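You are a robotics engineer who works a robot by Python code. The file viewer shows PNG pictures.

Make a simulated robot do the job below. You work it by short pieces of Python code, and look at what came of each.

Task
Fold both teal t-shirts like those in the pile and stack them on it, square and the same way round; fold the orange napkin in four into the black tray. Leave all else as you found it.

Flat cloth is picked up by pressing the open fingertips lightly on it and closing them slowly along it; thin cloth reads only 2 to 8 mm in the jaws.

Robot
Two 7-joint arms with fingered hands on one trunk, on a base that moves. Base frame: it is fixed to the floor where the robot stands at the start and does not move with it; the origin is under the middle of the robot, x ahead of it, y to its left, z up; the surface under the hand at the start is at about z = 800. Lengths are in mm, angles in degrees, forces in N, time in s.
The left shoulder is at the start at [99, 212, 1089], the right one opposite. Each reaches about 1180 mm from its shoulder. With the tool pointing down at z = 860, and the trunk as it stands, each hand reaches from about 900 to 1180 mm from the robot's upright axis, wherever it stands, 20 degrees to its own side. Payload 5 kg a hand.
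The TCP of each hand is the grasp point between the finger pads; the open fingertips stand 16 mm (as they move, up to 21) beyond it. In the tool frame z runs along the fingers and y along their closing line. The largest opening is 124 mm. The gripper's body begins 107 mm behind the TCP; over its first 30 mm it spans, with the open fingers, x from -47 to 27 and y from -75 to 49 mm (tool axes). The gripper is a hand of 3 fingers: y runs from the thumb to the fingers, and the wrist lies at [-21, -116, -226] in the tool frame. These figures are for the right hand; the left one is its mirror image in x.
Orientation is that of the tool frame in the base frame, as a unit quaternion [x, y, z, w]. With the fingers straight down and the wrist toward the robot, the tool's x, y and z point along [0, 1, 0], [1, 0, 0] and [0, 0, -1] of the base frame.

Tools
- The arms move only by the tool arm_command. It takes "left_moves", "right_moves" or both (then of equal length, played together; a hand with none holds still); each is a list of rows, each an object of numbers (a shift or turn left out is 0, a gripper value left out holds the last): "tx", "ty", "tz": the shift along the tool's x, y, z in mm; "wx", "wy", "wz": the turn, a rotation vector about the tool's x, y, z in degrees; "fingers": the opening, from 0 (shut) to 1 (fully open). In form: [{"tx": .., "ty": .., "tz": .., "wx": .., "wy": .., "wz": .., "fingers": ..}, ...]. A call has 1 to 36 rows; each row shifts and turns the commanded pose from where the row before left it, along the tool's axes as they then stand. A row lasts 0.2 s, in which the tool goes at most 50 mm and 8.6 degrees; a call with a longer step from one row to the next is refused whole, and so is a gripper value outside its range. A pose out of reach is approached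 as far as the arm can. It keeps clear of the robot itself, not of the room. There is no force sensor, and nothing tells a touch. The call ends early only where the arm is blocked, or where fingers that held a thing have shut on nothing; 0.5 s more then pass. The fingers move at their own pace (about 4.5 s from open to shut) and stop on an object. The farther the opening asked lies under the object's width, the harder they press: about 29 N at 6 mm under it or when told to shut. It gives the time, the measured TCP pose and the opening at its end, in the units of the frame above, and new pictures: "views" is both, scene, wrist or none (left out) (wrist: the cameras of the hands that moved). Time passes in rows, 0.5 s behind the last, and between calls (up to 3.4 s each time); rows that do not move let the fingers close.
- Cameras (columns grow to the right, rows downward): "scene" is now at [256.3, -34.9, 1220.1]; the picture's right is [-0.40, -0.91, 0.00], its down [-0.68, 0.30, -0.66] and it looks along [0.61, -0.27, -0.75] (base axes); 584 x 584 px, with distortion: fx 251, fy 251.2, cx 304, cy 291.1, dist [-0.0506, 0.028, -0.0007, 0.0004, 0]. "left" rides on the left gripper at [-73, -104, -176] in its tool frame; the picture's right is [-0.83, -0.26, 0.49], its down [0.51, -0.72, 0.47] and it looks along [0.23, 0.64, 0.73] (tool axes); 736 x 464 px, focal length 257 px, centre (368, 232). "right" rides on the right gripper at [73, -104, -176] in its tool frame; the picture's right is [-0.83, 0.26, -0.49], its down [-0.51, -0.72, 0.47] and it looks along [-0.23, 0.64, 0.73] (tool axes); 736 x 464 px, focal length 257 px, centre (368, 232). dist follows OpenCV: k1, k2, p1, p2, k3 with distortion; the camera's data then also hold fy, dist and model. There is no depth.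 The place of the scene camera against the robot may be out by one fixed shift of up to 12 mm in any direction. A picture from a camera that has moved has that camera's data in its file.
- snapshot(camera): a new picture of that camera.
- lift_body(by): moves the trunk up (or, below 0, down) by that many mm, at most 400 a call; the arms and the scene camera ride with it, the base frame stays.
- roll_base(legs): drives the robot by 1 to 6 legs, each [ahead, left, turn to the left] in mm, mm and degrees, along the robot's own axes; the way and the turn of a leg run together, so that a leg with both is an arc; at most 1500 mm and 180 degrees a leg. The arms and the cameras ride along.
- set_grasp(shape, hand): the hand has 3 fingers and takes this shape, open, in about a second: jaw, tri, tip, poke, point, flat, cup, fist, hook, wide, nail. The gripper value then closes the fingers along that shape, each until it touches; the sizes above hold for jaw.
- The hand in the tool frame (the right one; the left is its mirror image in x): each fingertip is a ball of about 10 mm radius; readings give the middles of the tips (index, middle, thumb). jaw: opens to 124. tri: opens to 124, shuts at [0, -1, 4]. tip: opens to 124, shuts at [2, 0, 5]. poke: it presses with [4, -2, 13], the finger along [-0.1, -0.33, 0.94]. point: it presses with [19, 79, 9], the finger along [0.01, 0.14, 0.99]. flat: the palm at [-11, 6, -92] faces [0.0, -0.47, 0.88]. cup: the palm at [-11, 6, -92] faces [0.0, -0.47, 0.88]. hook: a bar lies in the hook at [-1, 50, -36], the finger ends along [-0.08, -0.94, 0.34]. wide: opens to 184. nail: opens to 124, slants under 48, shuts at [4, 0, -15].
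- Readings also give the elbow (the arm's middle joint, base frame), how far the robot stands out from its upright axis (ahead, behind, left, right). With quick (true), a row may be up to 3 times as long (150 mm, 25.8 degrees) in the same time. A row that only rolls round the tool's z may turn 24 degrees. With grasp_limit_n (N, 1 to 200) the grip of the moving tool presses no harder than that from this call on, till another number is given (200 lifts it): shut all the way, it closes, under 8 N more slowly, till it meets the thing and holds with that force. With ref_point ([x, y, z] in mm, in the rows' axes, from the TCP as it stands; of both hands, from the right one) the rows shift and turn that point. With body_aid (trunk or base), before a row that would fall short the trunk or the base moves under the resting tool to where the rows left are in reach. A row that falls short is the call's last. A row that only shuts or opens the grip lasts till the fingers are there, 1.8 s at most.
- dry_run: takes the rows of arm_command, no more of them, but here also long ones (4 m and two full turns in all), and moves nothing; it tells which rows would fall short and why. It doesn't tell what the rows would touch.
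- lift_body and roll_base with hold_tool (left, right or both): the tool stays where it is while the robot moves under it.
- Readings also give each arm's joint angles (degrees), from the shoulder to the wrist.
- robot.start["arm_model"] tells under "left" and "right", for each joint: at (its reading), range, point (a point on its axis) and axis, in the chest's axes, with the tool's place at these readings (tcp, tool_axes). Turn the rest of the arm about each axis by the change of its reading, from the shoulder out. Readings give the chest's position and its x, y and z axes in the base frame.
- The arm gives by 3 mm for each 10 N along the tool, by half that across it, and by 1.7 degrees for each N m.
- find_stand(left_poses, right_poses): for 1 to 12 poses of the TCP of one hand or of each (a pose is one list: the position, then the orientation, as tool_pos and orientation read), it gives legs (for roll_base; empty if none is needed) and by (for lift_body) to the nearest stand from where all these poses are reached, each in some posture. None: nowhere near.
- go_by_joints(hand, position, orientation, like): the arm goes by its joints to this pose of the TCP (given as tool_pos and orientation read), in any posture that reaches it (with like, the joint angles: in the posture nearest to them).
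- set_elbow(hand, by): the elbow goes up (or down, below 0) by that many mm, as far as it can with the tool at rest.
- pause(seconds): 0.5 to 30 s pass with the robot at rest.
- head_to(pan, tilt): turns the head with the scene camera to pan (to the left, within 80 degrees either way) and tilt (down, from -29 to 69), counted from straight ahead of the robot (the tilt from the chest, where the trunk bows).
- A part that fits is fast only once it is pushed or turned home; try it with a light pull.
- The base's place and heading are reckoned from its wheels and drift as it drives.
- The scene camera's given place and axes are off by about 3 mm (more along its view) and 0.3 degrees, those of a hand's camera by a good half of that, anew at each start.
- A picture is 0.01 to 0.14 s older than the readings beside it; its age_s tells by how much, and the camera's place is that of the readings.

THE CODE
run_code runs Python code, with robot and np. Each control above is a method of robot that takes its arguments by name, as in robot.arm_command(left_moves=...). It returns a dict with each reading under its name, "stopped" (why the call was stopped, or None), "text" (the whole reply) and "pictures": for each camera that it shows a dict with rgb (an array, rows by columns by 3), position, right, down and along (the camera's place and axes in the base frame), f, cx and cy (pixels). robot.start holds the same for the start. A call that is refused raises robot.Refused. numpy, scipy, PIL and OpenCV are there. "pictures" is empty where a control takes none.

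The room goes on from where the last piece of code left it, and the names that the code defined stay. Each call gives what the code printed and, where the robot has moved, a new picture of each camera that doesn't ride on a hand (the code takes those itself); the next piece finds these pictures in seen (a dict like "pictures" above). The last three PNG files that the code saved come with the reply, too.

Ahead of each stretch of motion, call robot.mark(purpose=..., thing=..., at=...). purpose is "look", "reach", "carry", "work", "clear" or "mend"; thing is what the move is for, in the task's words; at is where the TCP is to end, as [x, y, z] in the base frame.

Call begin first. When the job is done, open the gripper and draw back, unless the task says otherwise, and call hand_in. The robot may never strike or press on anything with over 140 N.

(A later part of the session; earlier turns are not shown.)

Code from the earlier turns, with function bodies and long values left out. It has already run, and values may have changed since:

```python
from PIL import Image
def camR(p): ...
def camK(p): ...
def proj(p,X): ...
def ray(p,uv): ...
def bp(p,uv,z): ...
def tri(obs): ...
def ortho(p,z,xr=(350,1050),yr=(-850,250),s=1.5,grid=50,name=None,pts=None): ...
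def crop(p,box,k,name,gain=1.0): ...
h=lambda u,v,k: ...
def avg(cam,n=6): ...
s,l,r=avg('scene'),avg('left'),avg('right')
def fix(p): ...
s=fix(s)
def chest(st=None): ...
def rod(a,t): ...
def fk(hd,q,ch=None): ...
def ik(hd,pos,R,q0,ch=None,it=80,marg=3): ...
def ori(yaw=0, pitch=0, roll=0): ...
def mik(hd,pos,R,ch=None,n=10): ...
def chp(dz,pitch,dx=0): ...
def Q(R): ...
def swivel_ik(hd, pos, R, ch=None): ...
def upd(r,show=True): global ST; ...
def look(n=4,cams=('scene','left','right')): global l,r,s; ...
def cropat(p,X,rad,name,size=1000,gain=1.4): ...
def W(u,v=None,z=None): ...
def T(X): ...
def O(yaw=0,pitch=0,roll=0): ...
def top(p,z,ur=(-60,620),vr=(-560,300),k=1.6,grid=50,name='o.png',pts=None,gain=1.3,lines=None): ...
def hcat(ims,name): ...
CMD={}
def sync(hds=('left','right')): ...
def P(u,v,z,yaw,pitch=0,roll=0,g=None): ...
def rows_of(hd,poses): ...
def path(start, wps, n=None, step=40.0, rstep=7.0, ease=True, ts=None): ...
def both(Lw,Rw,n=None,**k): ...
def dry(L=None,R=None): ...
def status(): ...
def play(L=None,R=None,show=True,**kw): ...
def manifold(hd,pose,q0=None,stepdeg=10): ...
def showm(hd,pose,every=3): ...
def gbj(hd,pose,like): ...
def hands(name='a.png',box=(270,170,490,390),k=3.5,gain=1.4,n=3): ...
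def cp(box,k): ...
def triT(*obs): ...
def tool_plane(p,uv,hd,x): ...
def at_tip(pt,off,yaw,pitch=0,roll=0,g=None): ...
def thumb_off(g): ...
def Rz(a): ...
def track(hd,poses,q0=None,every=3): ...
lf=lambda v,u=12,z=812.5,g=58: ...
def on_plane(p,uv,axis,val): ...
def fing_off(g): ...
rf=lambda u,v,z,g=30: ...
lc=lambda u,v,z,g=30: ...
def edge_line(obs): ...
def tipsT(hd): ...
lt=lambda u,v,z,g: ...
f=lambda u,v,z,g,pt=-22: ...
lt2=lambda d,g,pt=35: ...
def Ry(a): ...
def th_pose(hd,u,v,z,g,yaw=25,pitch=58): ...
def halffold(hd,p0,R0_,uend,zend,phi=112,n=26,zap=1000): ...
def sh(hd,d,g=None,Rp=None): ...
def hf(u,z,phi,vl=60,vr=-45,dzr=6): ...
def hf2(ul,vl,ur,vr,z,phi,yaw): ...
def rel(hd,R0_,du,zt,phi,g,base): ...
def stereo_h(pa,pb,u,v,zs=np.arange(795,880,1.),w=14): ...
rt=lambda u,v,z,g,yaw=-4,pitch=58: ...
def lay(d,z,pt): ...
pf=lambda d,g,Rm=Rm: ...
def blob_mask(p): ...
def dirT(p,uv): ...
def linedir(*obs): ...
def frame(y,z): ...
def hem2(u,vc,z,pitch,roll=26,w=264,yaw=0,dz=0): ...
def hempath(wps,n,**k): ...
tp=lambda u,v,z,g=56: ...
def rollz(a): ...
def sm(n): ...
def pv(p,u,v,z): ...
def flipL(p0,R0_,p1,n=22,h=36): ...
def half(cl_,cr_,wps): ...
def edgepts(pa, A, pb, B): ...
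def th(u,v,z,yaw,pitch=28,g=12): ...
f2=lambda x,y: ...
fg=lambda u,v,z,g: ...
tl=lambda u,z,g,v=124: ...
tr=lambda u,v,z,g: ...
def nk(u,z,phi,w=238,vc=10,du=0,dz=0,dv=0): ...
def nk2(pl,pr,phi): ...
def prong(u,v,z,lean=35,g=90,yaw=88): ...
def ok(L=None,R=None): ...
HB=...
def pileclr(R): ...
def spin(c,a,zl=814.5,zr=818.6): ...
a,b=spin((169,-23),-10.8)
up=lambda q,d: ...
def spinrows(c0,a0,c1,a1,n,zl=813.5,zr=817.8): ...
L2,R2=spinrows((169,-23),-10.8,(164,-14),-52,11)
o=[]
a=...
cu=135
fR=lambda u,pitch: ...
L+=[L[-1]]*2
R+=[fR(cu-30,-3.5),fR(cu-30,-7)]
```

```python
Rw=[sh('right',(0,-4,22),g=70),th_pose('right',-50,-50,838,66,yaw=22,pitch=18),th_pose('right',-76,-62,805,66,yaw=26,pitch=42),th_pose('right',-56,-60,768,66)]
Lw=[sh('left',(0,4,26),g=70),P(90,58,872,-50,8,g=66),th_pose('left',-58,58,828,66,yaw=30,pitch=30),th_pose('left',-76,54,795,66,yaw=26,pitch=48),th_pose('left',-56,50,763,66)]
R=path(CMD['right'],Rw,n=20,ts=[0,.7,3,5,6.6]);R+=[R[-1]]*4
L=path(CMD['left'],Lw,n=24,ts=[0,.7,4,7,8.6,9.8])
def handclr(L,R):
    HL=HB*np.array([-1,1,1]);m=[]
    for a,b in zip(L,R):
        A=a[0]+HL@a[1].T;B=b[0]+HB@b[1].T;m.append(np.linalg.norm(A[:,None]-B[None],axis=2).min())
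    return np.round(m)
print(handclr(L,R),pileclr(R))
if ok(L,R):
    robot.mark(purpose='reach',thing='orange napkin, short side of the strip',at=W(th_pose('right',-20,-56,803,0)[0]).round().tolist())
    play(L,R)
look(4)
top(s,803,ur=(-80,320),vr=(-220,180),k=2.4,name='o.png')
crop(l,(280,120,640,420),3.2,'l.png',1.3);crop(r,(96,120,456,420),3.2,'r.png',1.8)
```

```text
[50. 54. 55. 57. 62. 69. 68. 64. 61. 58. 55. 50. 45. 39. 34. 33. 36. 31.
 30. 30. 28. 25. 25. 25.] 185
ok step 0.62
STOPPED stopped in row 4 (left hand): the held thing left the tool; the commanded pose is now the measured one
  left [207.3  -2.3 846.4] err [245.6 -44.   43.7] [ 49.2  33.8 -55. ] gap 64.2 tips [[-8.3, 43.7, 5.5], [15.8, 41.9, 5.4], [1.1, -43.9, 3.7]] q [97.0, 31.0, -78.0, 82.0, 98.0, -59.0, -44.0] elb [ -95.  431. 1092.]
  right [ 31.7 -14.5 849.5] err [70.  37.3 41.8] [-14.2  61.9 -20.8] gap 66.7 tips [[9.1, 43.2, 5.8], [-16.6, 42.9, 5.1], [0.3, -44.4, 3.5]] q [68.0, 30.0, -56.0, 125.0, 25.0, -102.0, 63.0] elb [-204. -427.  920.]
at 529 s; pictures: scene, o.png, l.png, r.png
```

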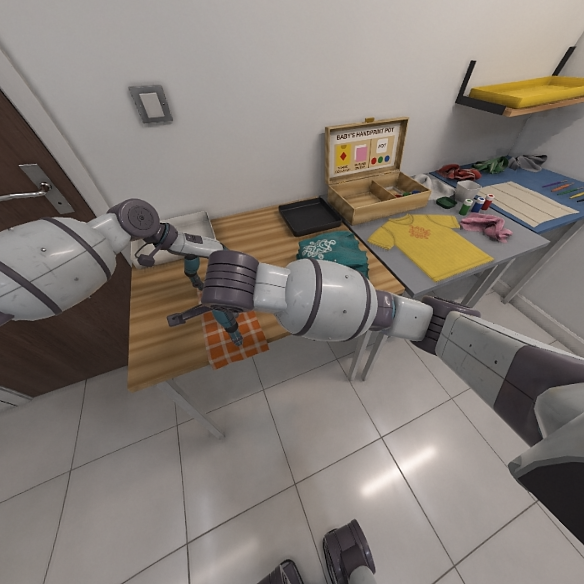

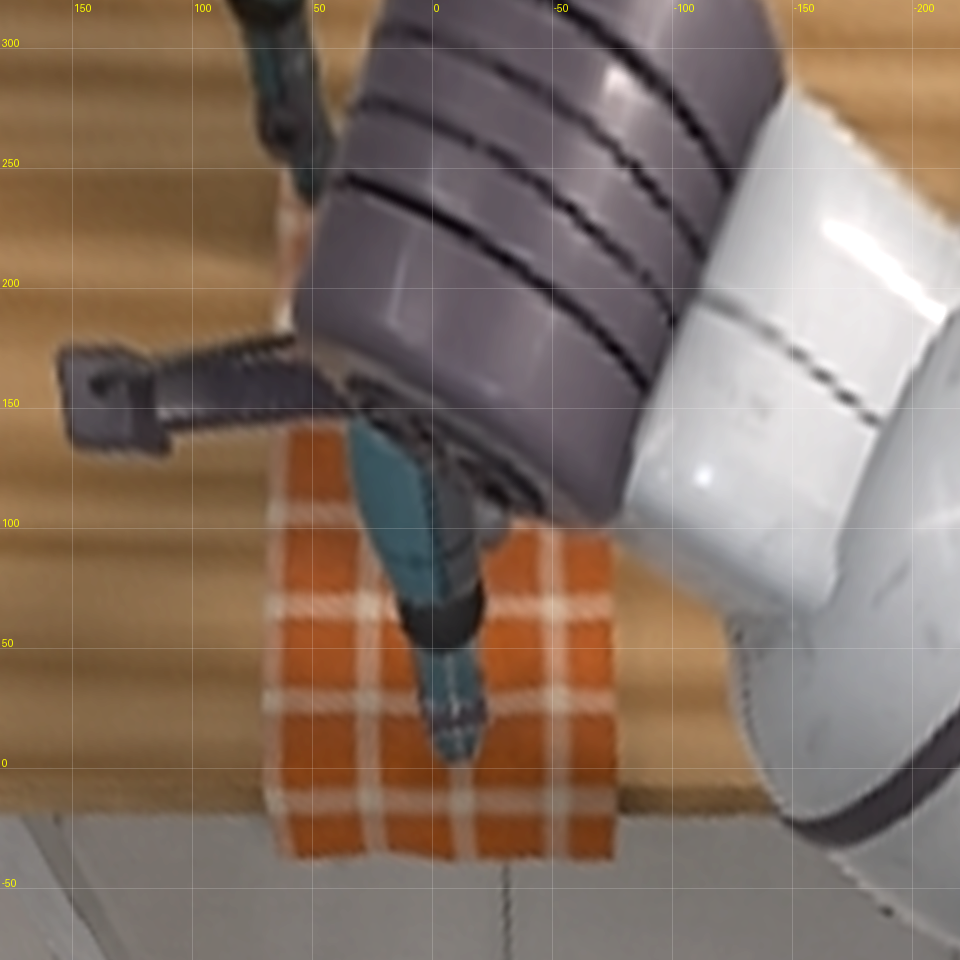

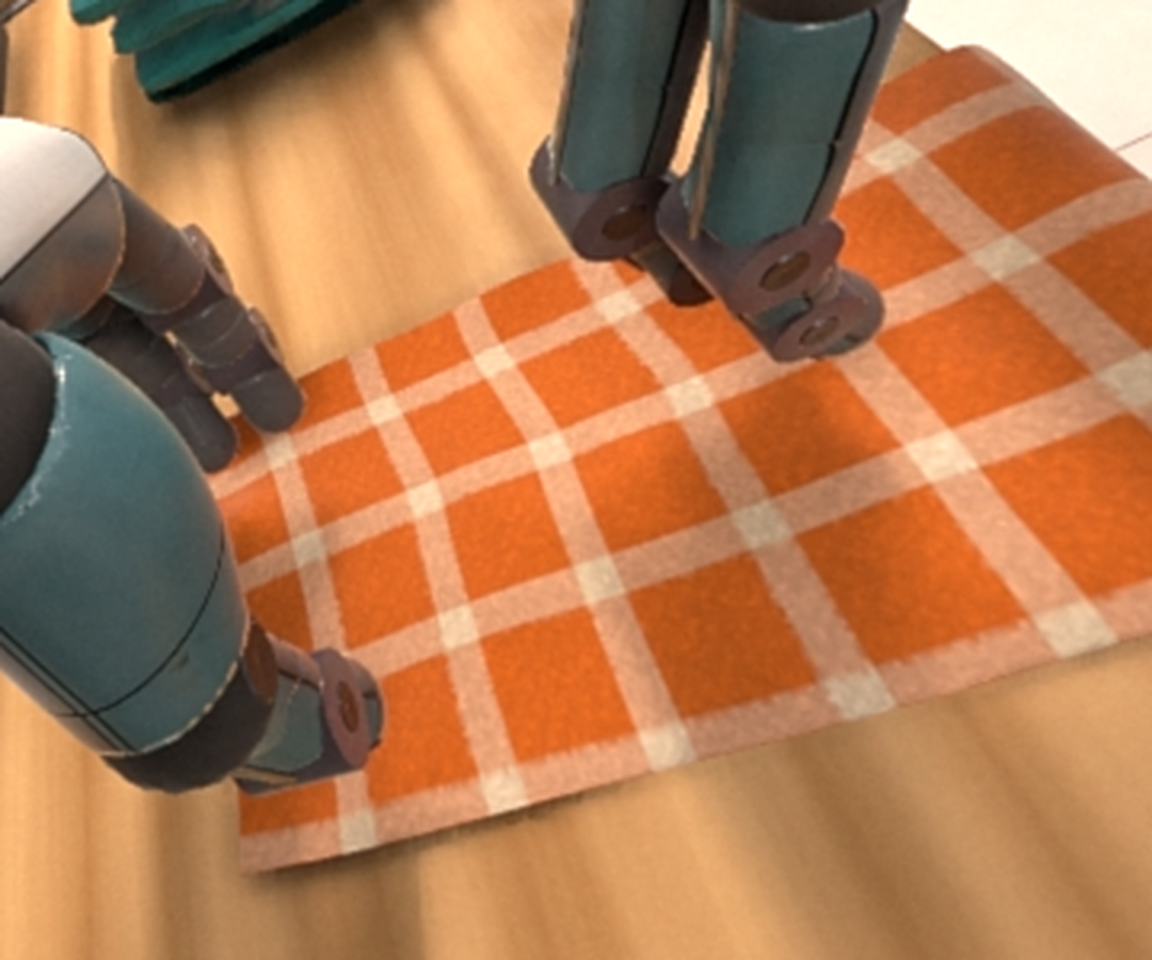

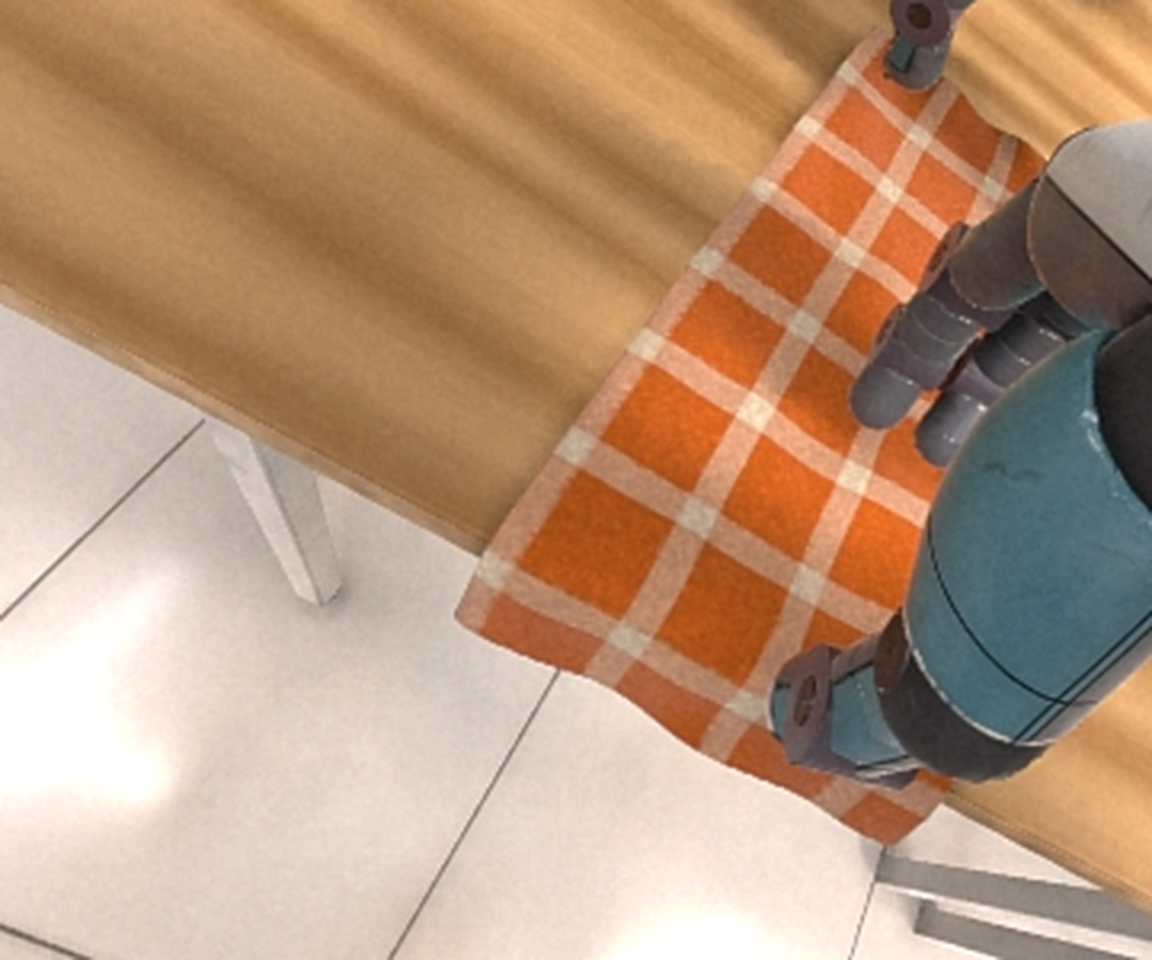

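```python
R=path(CMD['right'],Rw[1:],n=17,ts=[0,2.3,4.3,5.9]);R+=[R[-1]]*4
L=path(CMD['left'],Lw[1:],n=21,ts=[0,3.2,6.2,7.8,9])
print(handclr(L,R))
if ok(L,R): play(L,R)
look(4)
top(s,803,ur=(-80,320),vr=(-220,180),k=2.4,name='o.png')
crop(l,(280,120,640,420),3.2,'l.png',1.3);crop(r,(96,120,456,420),3.2,'r.png',1.8)
```

```text
[58. 66. 71. 68. 66. 64. 62. 59. 56. 50. 44. 37. 33. 35. 33. 31. 30. 28.
 26. 24. 25.]
ok step 0.62
t 533.5
  left [-39.1  41.5 803.2] err [-0.8 -0.3  0.5] [ 0.   0.2 -0.3] gap 64.4 tips [[-8.3, 43.7, 5.5], [15.8, 41.9, 5.4], [1.1, -43.9, 3.7]] q [30.0, 49.0, -57.0, 127.0, -78.0, -40.0, 104.0] elb [-464.  554.  900.]
  right [-38.2 -51.9 807.6] err [ 0.1 -0.2 -0.1] [0.  0.  0.2] gap 66.4 tips [[9.1, 43.2, 5.8], [-16.6, 42.9, 5.1], [0.3, -44.4, 3.5]] q [24.0, 48.0, -50.0, 128.0, -79.0, -35.0, 104.0] elb [-496. -548.  890.]
at 534 s; pictures: scene, o.png, l.png, r.png
```

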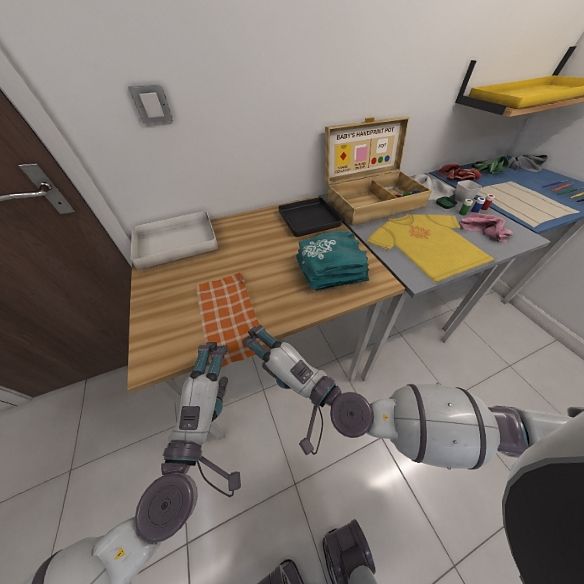

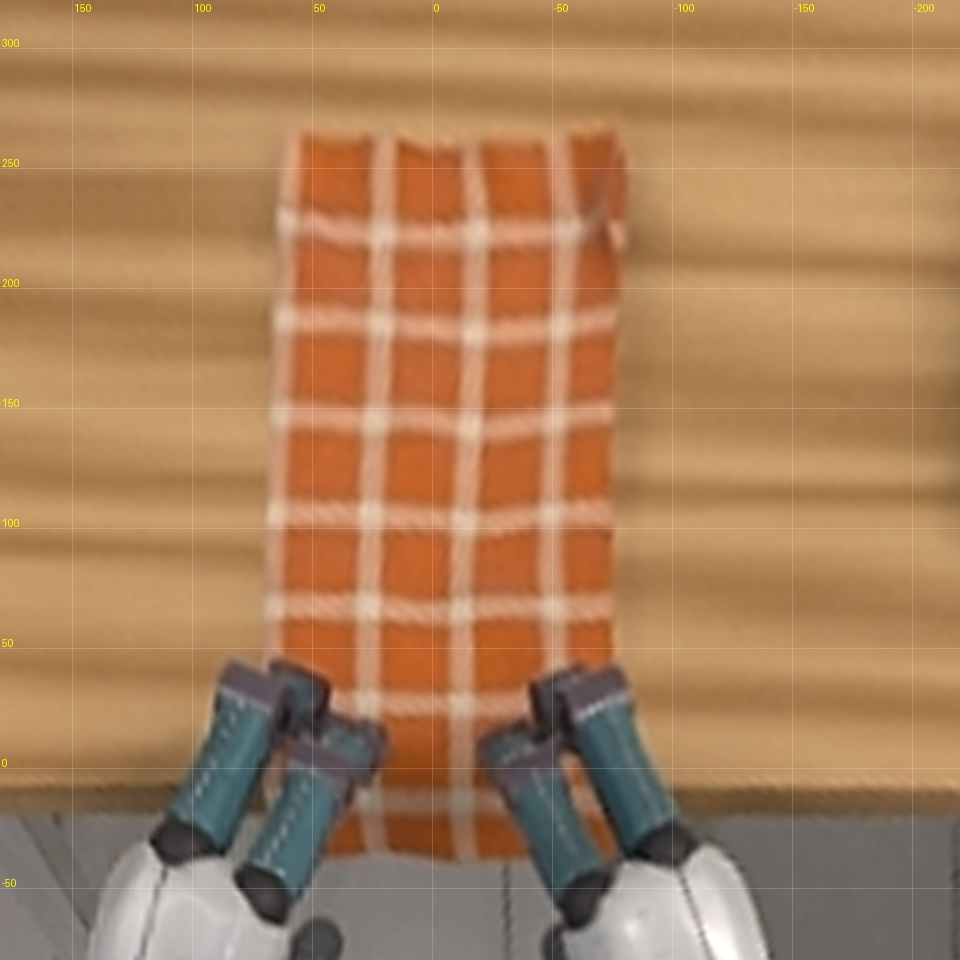

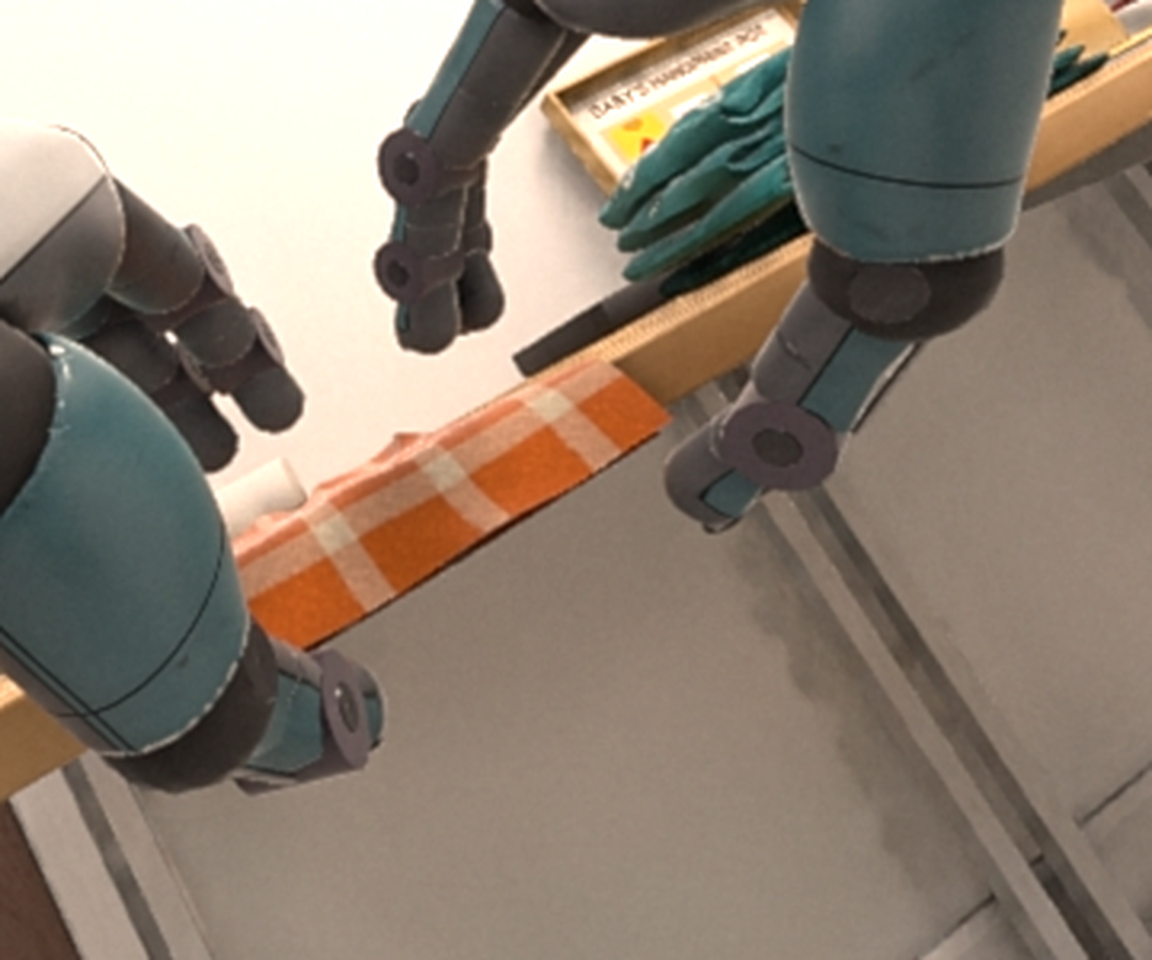

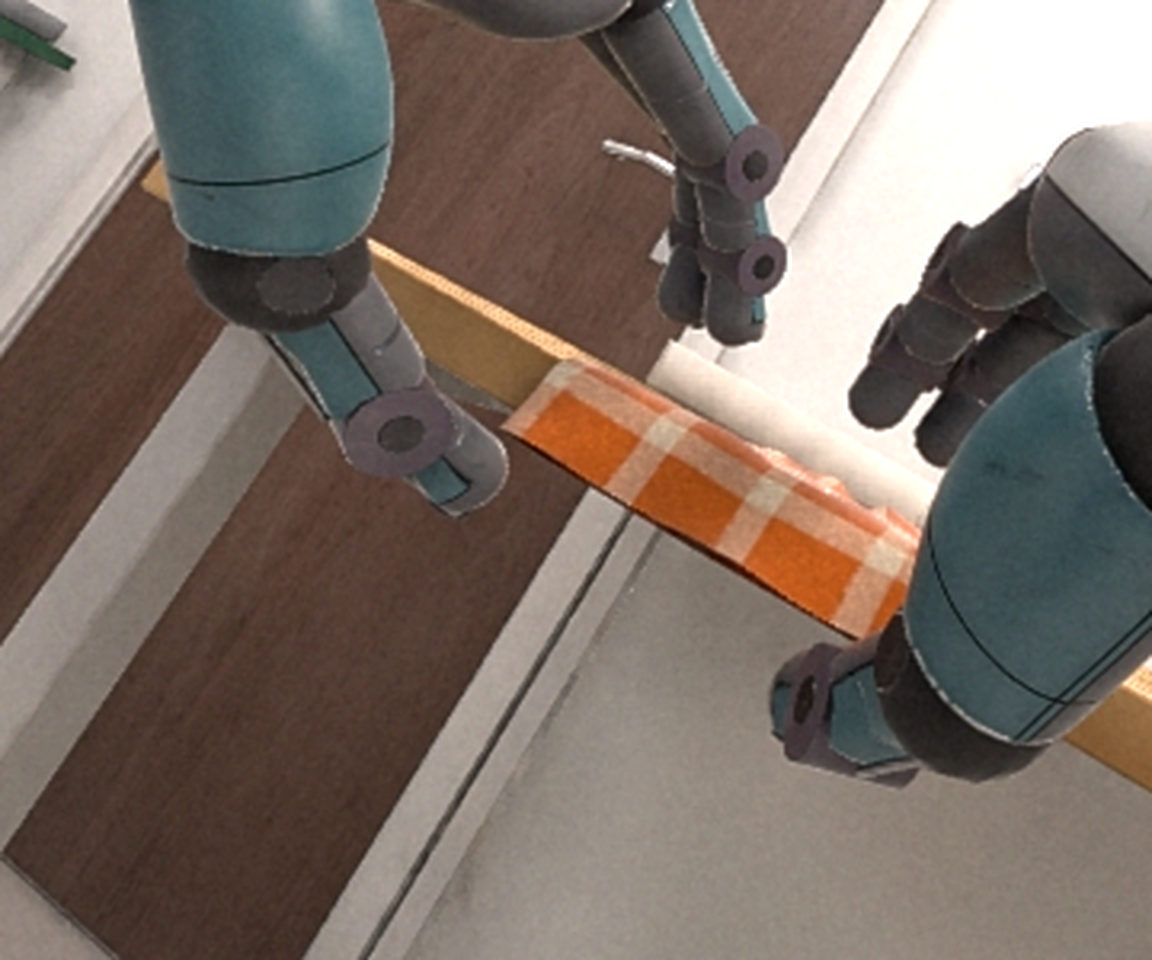

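```python
cl=cp((280,120),3.2);cr=cp((96,120),3.2)
for nm,a,b in (('c3 end',(378,603),(618,492)),('c2 end',(495,523),(730,560)),('c1 end',(607,462),(850,628)),('c3x',(332,533),(665,432)),('c2x',(445,470),(767,495)),('c1x',(548,403),(885,555))):
    print(nm,triT((l,cl(*a)),(r,cr(*b))))
print(on_plane(l,cl(670,417),0,-24),on_plane(r,cr(502,430),0,-24))
```

```text
c3 end (array([-15.4,  23.9, 776.3]), [4.8, 4.6])
c2 end (array([-18.1, -17.2, 777.7]), [3.3, 3.4])
c1 end (array([-20.1, -56.4, 777.7]), [4.5, 4.9])
c3x (array([ -6. ,  24.4, 798.5]), [3.9, 3.8])
c2x (array([ -9.1, -15.1, 797.8]), [3.5, 3.6])
c1x (array([-10.6, -54.8, 799.9]), [3.3, 3.6])
[-24.  -79.7 775.9] [-24.   61.5 779.9]
at 534 s; pictures: none, as the robot has not moved
```

```python
tl=lambda u,z,g: th_pose('left',u,47,z,g); tr=lambda u,z,g: th_pose('right',u,-57,z,g)
Lw=[tl(-36,758,56),tl(-9,758,54),tl(-11,765,52),tl(-16.5,775,50),tl(-19,785,46),tl(-21,794,38)]
Rw=[tr(-36,763,56),tr(-9,763,54),tr(-11,771,52),tr(-16.5,781,50),tr(-19,791,46),tr(-21,800,38)]
L=path(CMD['left'],Lw,n=15,ts=[0,1,2.2,3,4,5,6]);R=path(CMD['right'],Rw,n=15,ts=[0,1,2.2,3,4,5,6])
L+=[L[-1]];R+=[R[-1]]
if ok(L,R): play(L,R)
look(3)
crop(l,(280,120,640,420),3.2,'l.png',1.3);crop(r,(96,120,456,420),3.2,'r.png',1.8)
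top(s,803,ur=(-80,320),vr=(-220,180),k=2.4,name='o.png')
```

```text
ok step 0.23
t 537.2
  left [-10.2  41.7 826.2] err [-0.1 -0.2  4.4] [-0.   0.1 -0.2] gap 37.5 tips [[-8.1, 29.6, 4.1], [15.5, 28.5, 4.1], [-1.7, -22.5, 1.9]] q [33.0, 49.0, -56.0, 128.0, -71.0, -39.0, 101.0] elb [-444.  553.  900.]
  right [-10.5 -52.2 827.4] err [-0.4 -0.3 -0.4] [0.  0.  0.2] gap 37.3 tips [[8.4, 28.0, 5.4], [-14.8, 27.8, 4.6], [-0.3, -29.4, 3.0]] q [27.0, 47.0, -48.0, 128.0, -72.0, -34.0, 100.0] elb [-477. -544.  888.]
at 537 s; pictures: scene, l.png, r.png, o.png
```

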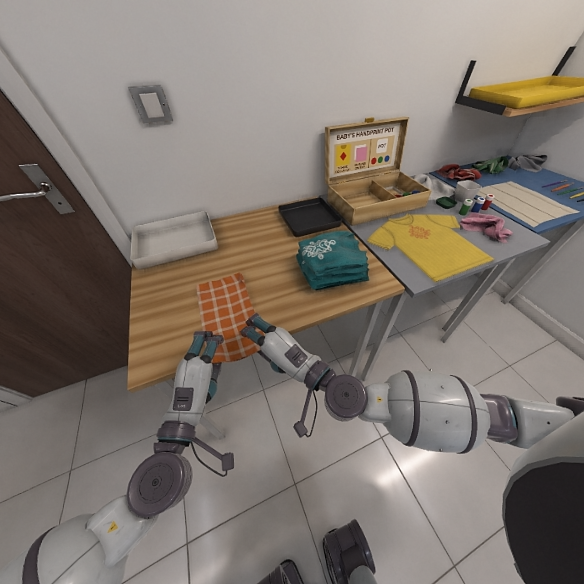

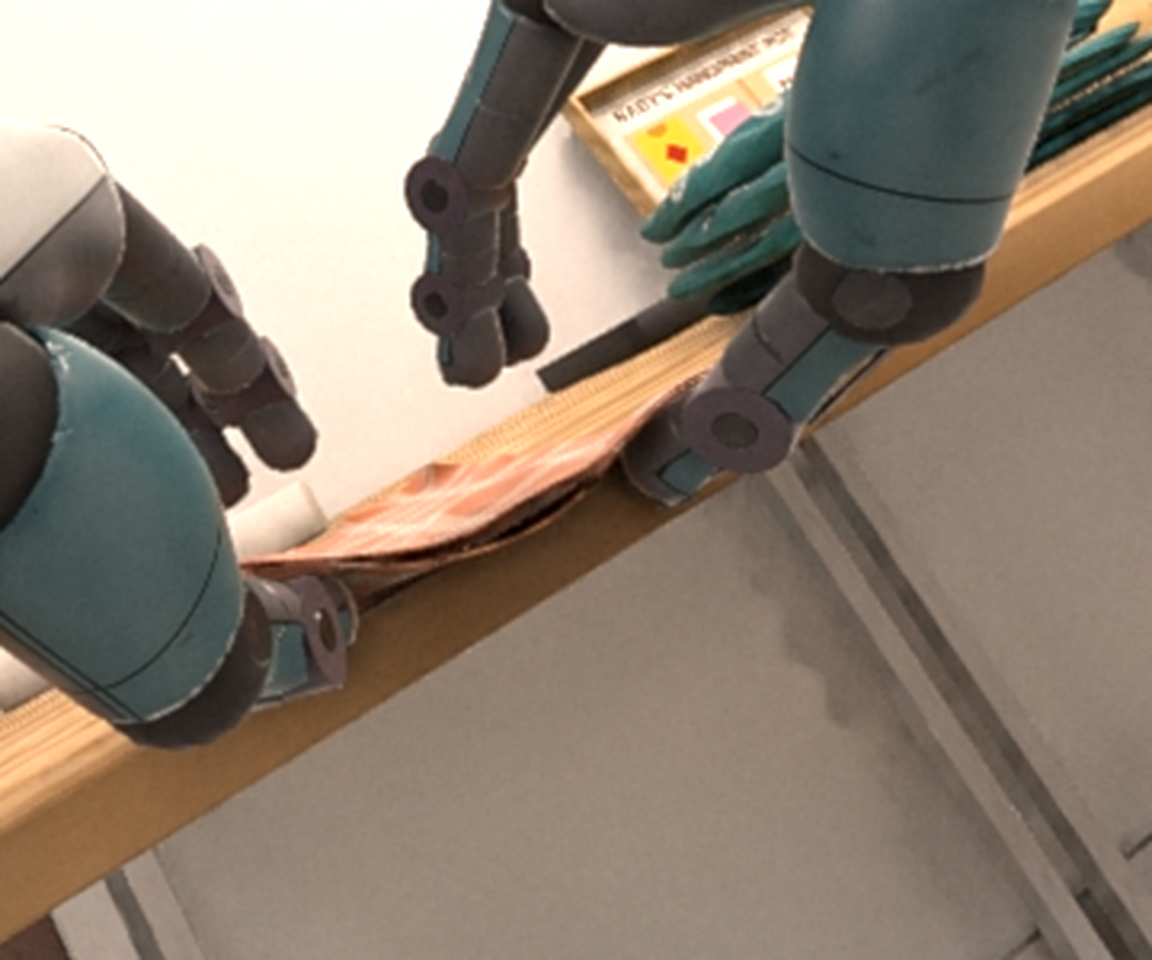

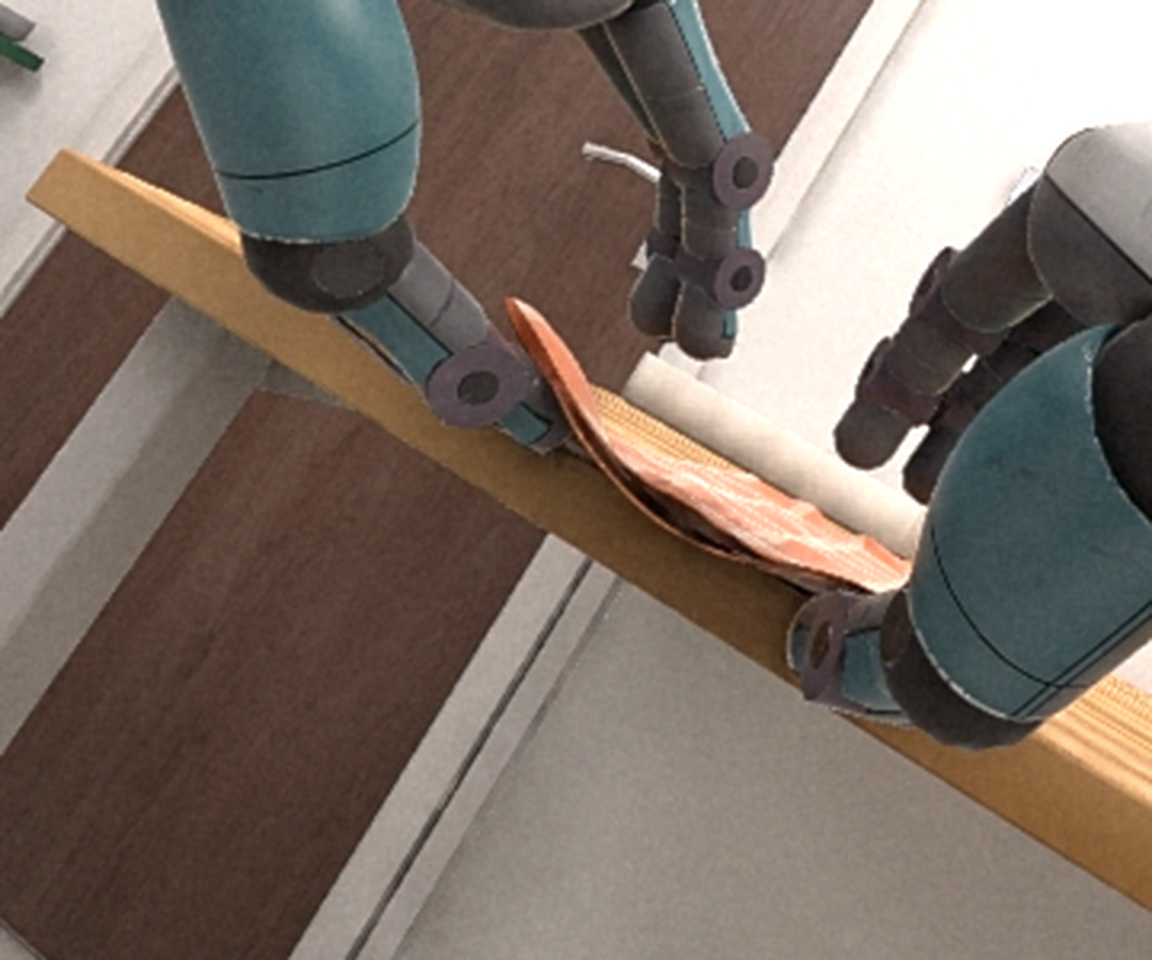

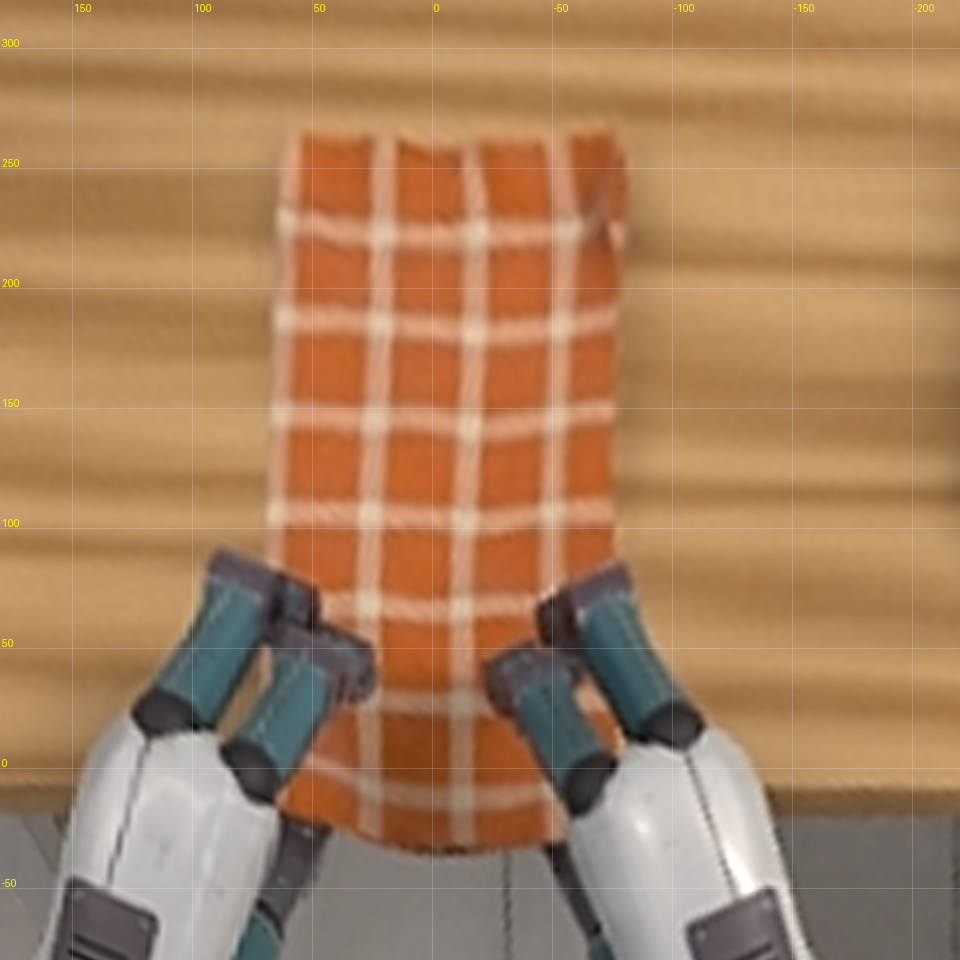

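```python
gs=(31,24,17,10,4,0,0,0,0)
L=[tl(-21,795+min(i,3),g) for i,g in enumerate(gs)];R=[tr(-21,801+min(i,3),g) for i,g in enumerate(gs)]
if ok(L,R): play(L,R,grasp_limit_n=20)
look(3)
crop(l,(300,180,560,380),4.2,'l.png',1.3);crop(r,(176,180,436,380),4.2,'r.png',1.8)
top(s,803,ur=(-80,320),vr=(-220,180),k=2.4,name='o.png')
```

```text
ok step 0.08
t 539.6
  left [-18.7  46.2 810.1] err [0.4 0.  0.4] [ 0.   0.2 -0.3] gap 0.0 tips [[-7.6, 4.3, 4.9], [16.2, 3.7, 5.8], [-0.2, -13.2, 4.8]] q [32.0, 49.0, -56.0, 127.0, -75.0, -39.0, 104.0] elb [-454.  555.  900.]
  right [-19.5 -55.7 815.8] err [-0.4  0.5  0.1] [ 0.  -0.1  0.3] gap 0.0 tips [[11.5, 2.5, 5.2], [-15.4, 1.6, 4.9], [0.1, -12.6, 4.0]] q [26.0, 48.0, -48.0, 127.0, -76.0, -34.0, 103.0] elb [-485. -547.  889.]
at 540 s; pictures: scene, l.png, r.png, o.png
```

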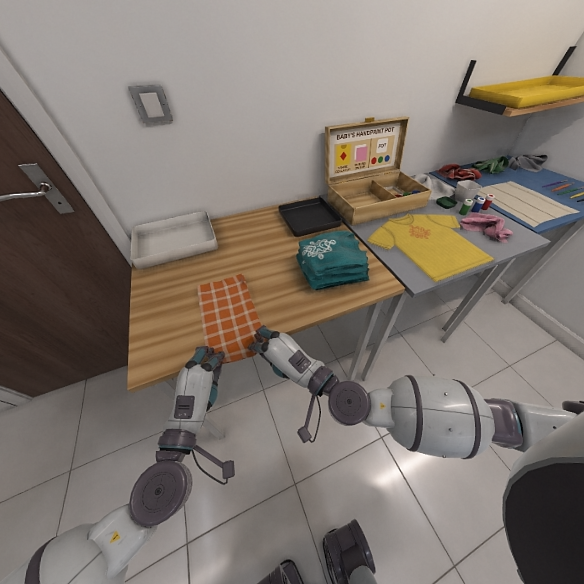

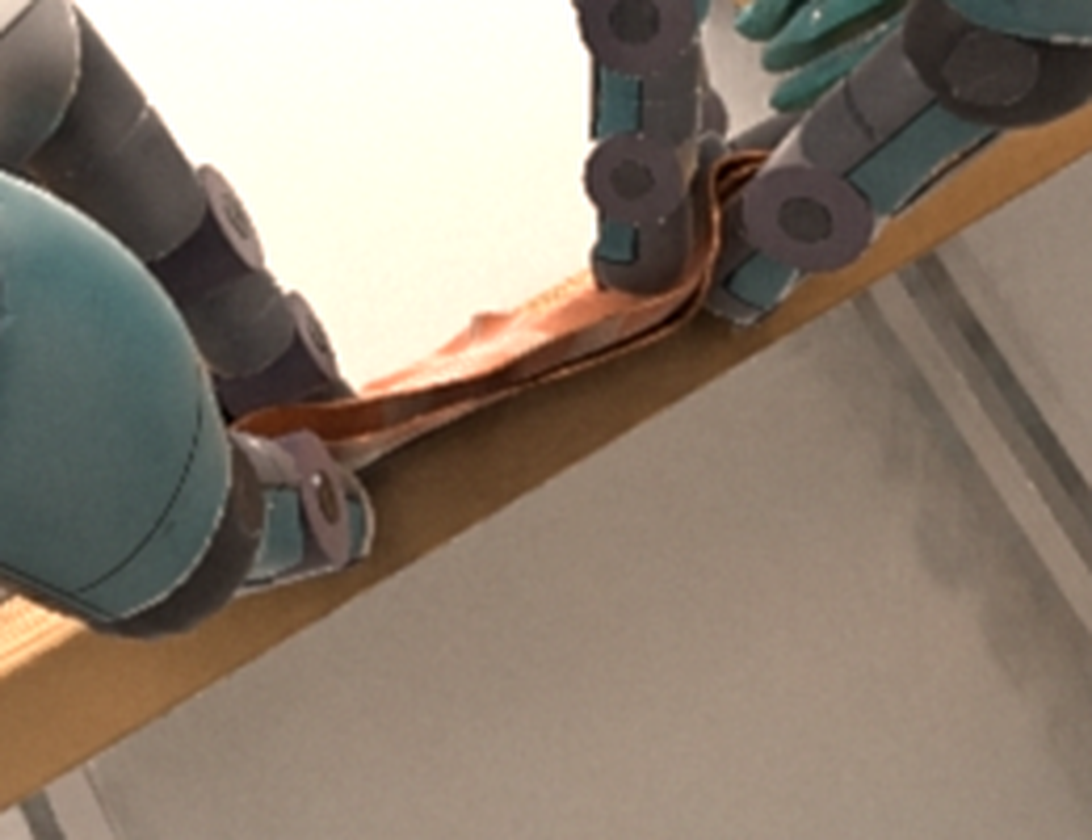

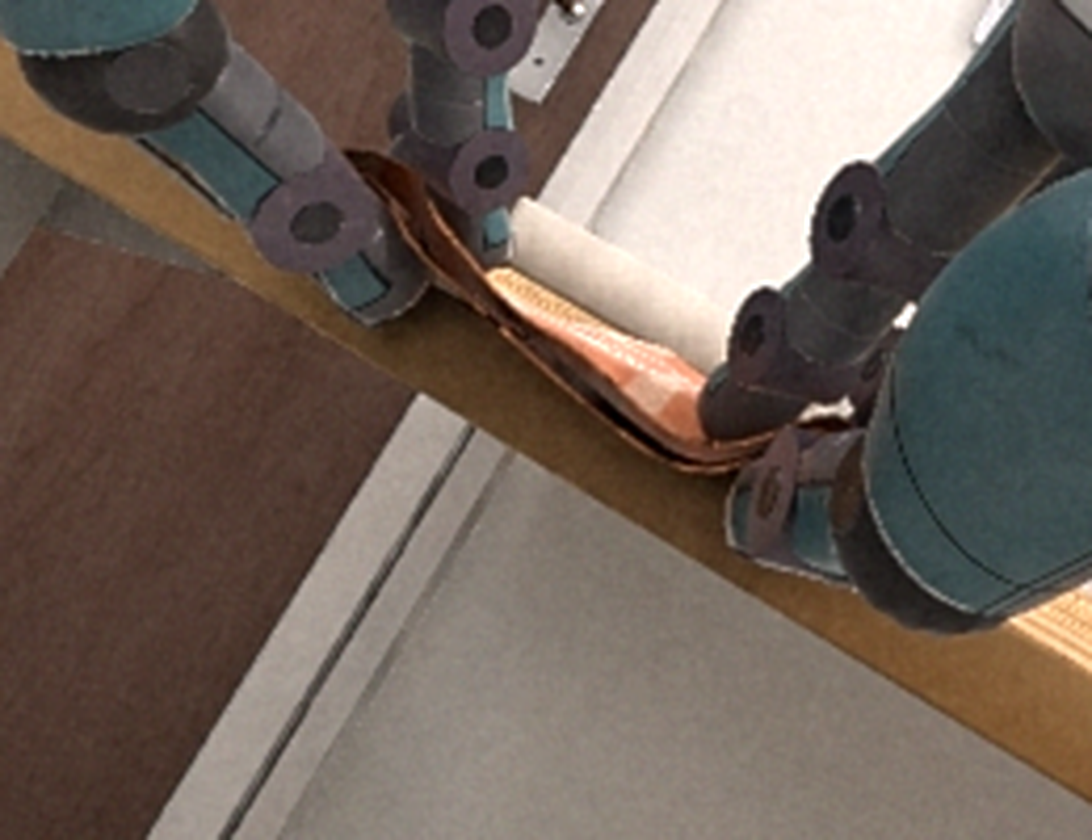

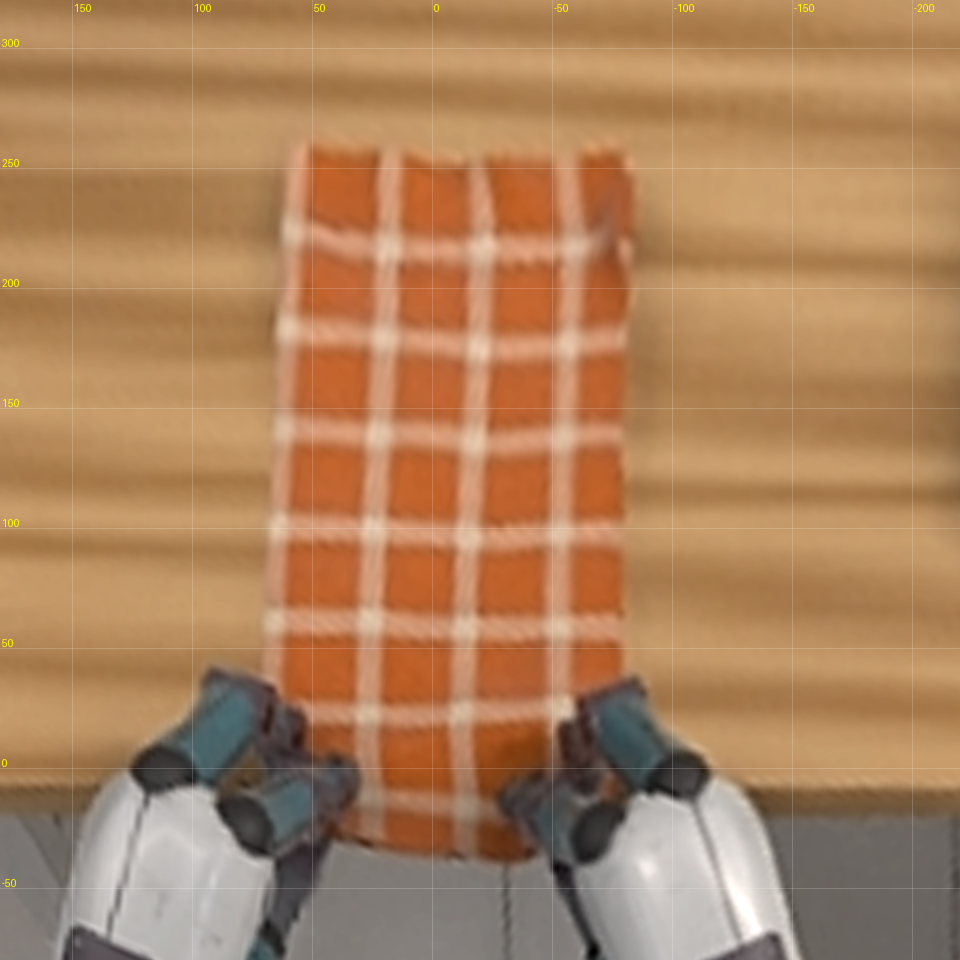

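```python
RcL=CMD['left'][1].copy();RcR=CMD['right'][1].copy();RzN=Rz(-1.7)
def nk3(u,z,phi,w=102,dv=0):
    vc=-5-(u+19)*0.03+dv
    return (np.array([u,vc+w/2,z]),RzN@Ry(phi)@RcL,0),(np.array([u,vc-w/2,z+4]),RzN@Ry(phi)@RcR,0)
wps=[nk3(8,860,18),nk3(55,901,42),nk3(112,914,65),nk3(175,894,87),nk3(222,839,104)]
L,R=hempath(wps,23)
print(handclr(L,R).min(),pileclr(R))
if ok(L,R):
    robot.mark(purpose='work',thing='orange napkin, second fold',at=W(R[-1][0]).round().tolist())
    play(L,R)
look(4)
top(s,803,ur=(0,340),vr=(-200,180),k=2.6,name='o.png')
crop(l,(280,120,640,440),3.2,'l.png',1.3);crop(r,(96,120,456,440),3.2,'r.png',1.8)
```

```text
34.0 90
ok step 0.67
t 544.9
  left [221.8  38.9 838.5] err [-0.2  0.1 -0.5] [-0.   0.1  0.1] gap 0.0 tips [[-8.5, 5.7, 5.8], [14.4, 2.3, 4.4], [-0.7, -10.9, 4.6]] q [93.0, 25.0, -68.0, 63.0, 91.0, -84.0, 35.0] elb [ -84.  384. 1062.]
  right [221.5 -63.2 843.3] err [-0.5 -0.   0.3] [-0.1  0.1  0.3] gap 0.0 tips [[4.6, 5.4, 5.0], [-15.7, 3.2, 4.7], [-3.3, -11.6, 4.7]] q [89.0, 26.0, -58.0, 66.0, 84.0, -87.0, 38.0] elb [-100. -395. 1036.]
at 545 s; pictures: scene, o.png, l.png, r.png
```

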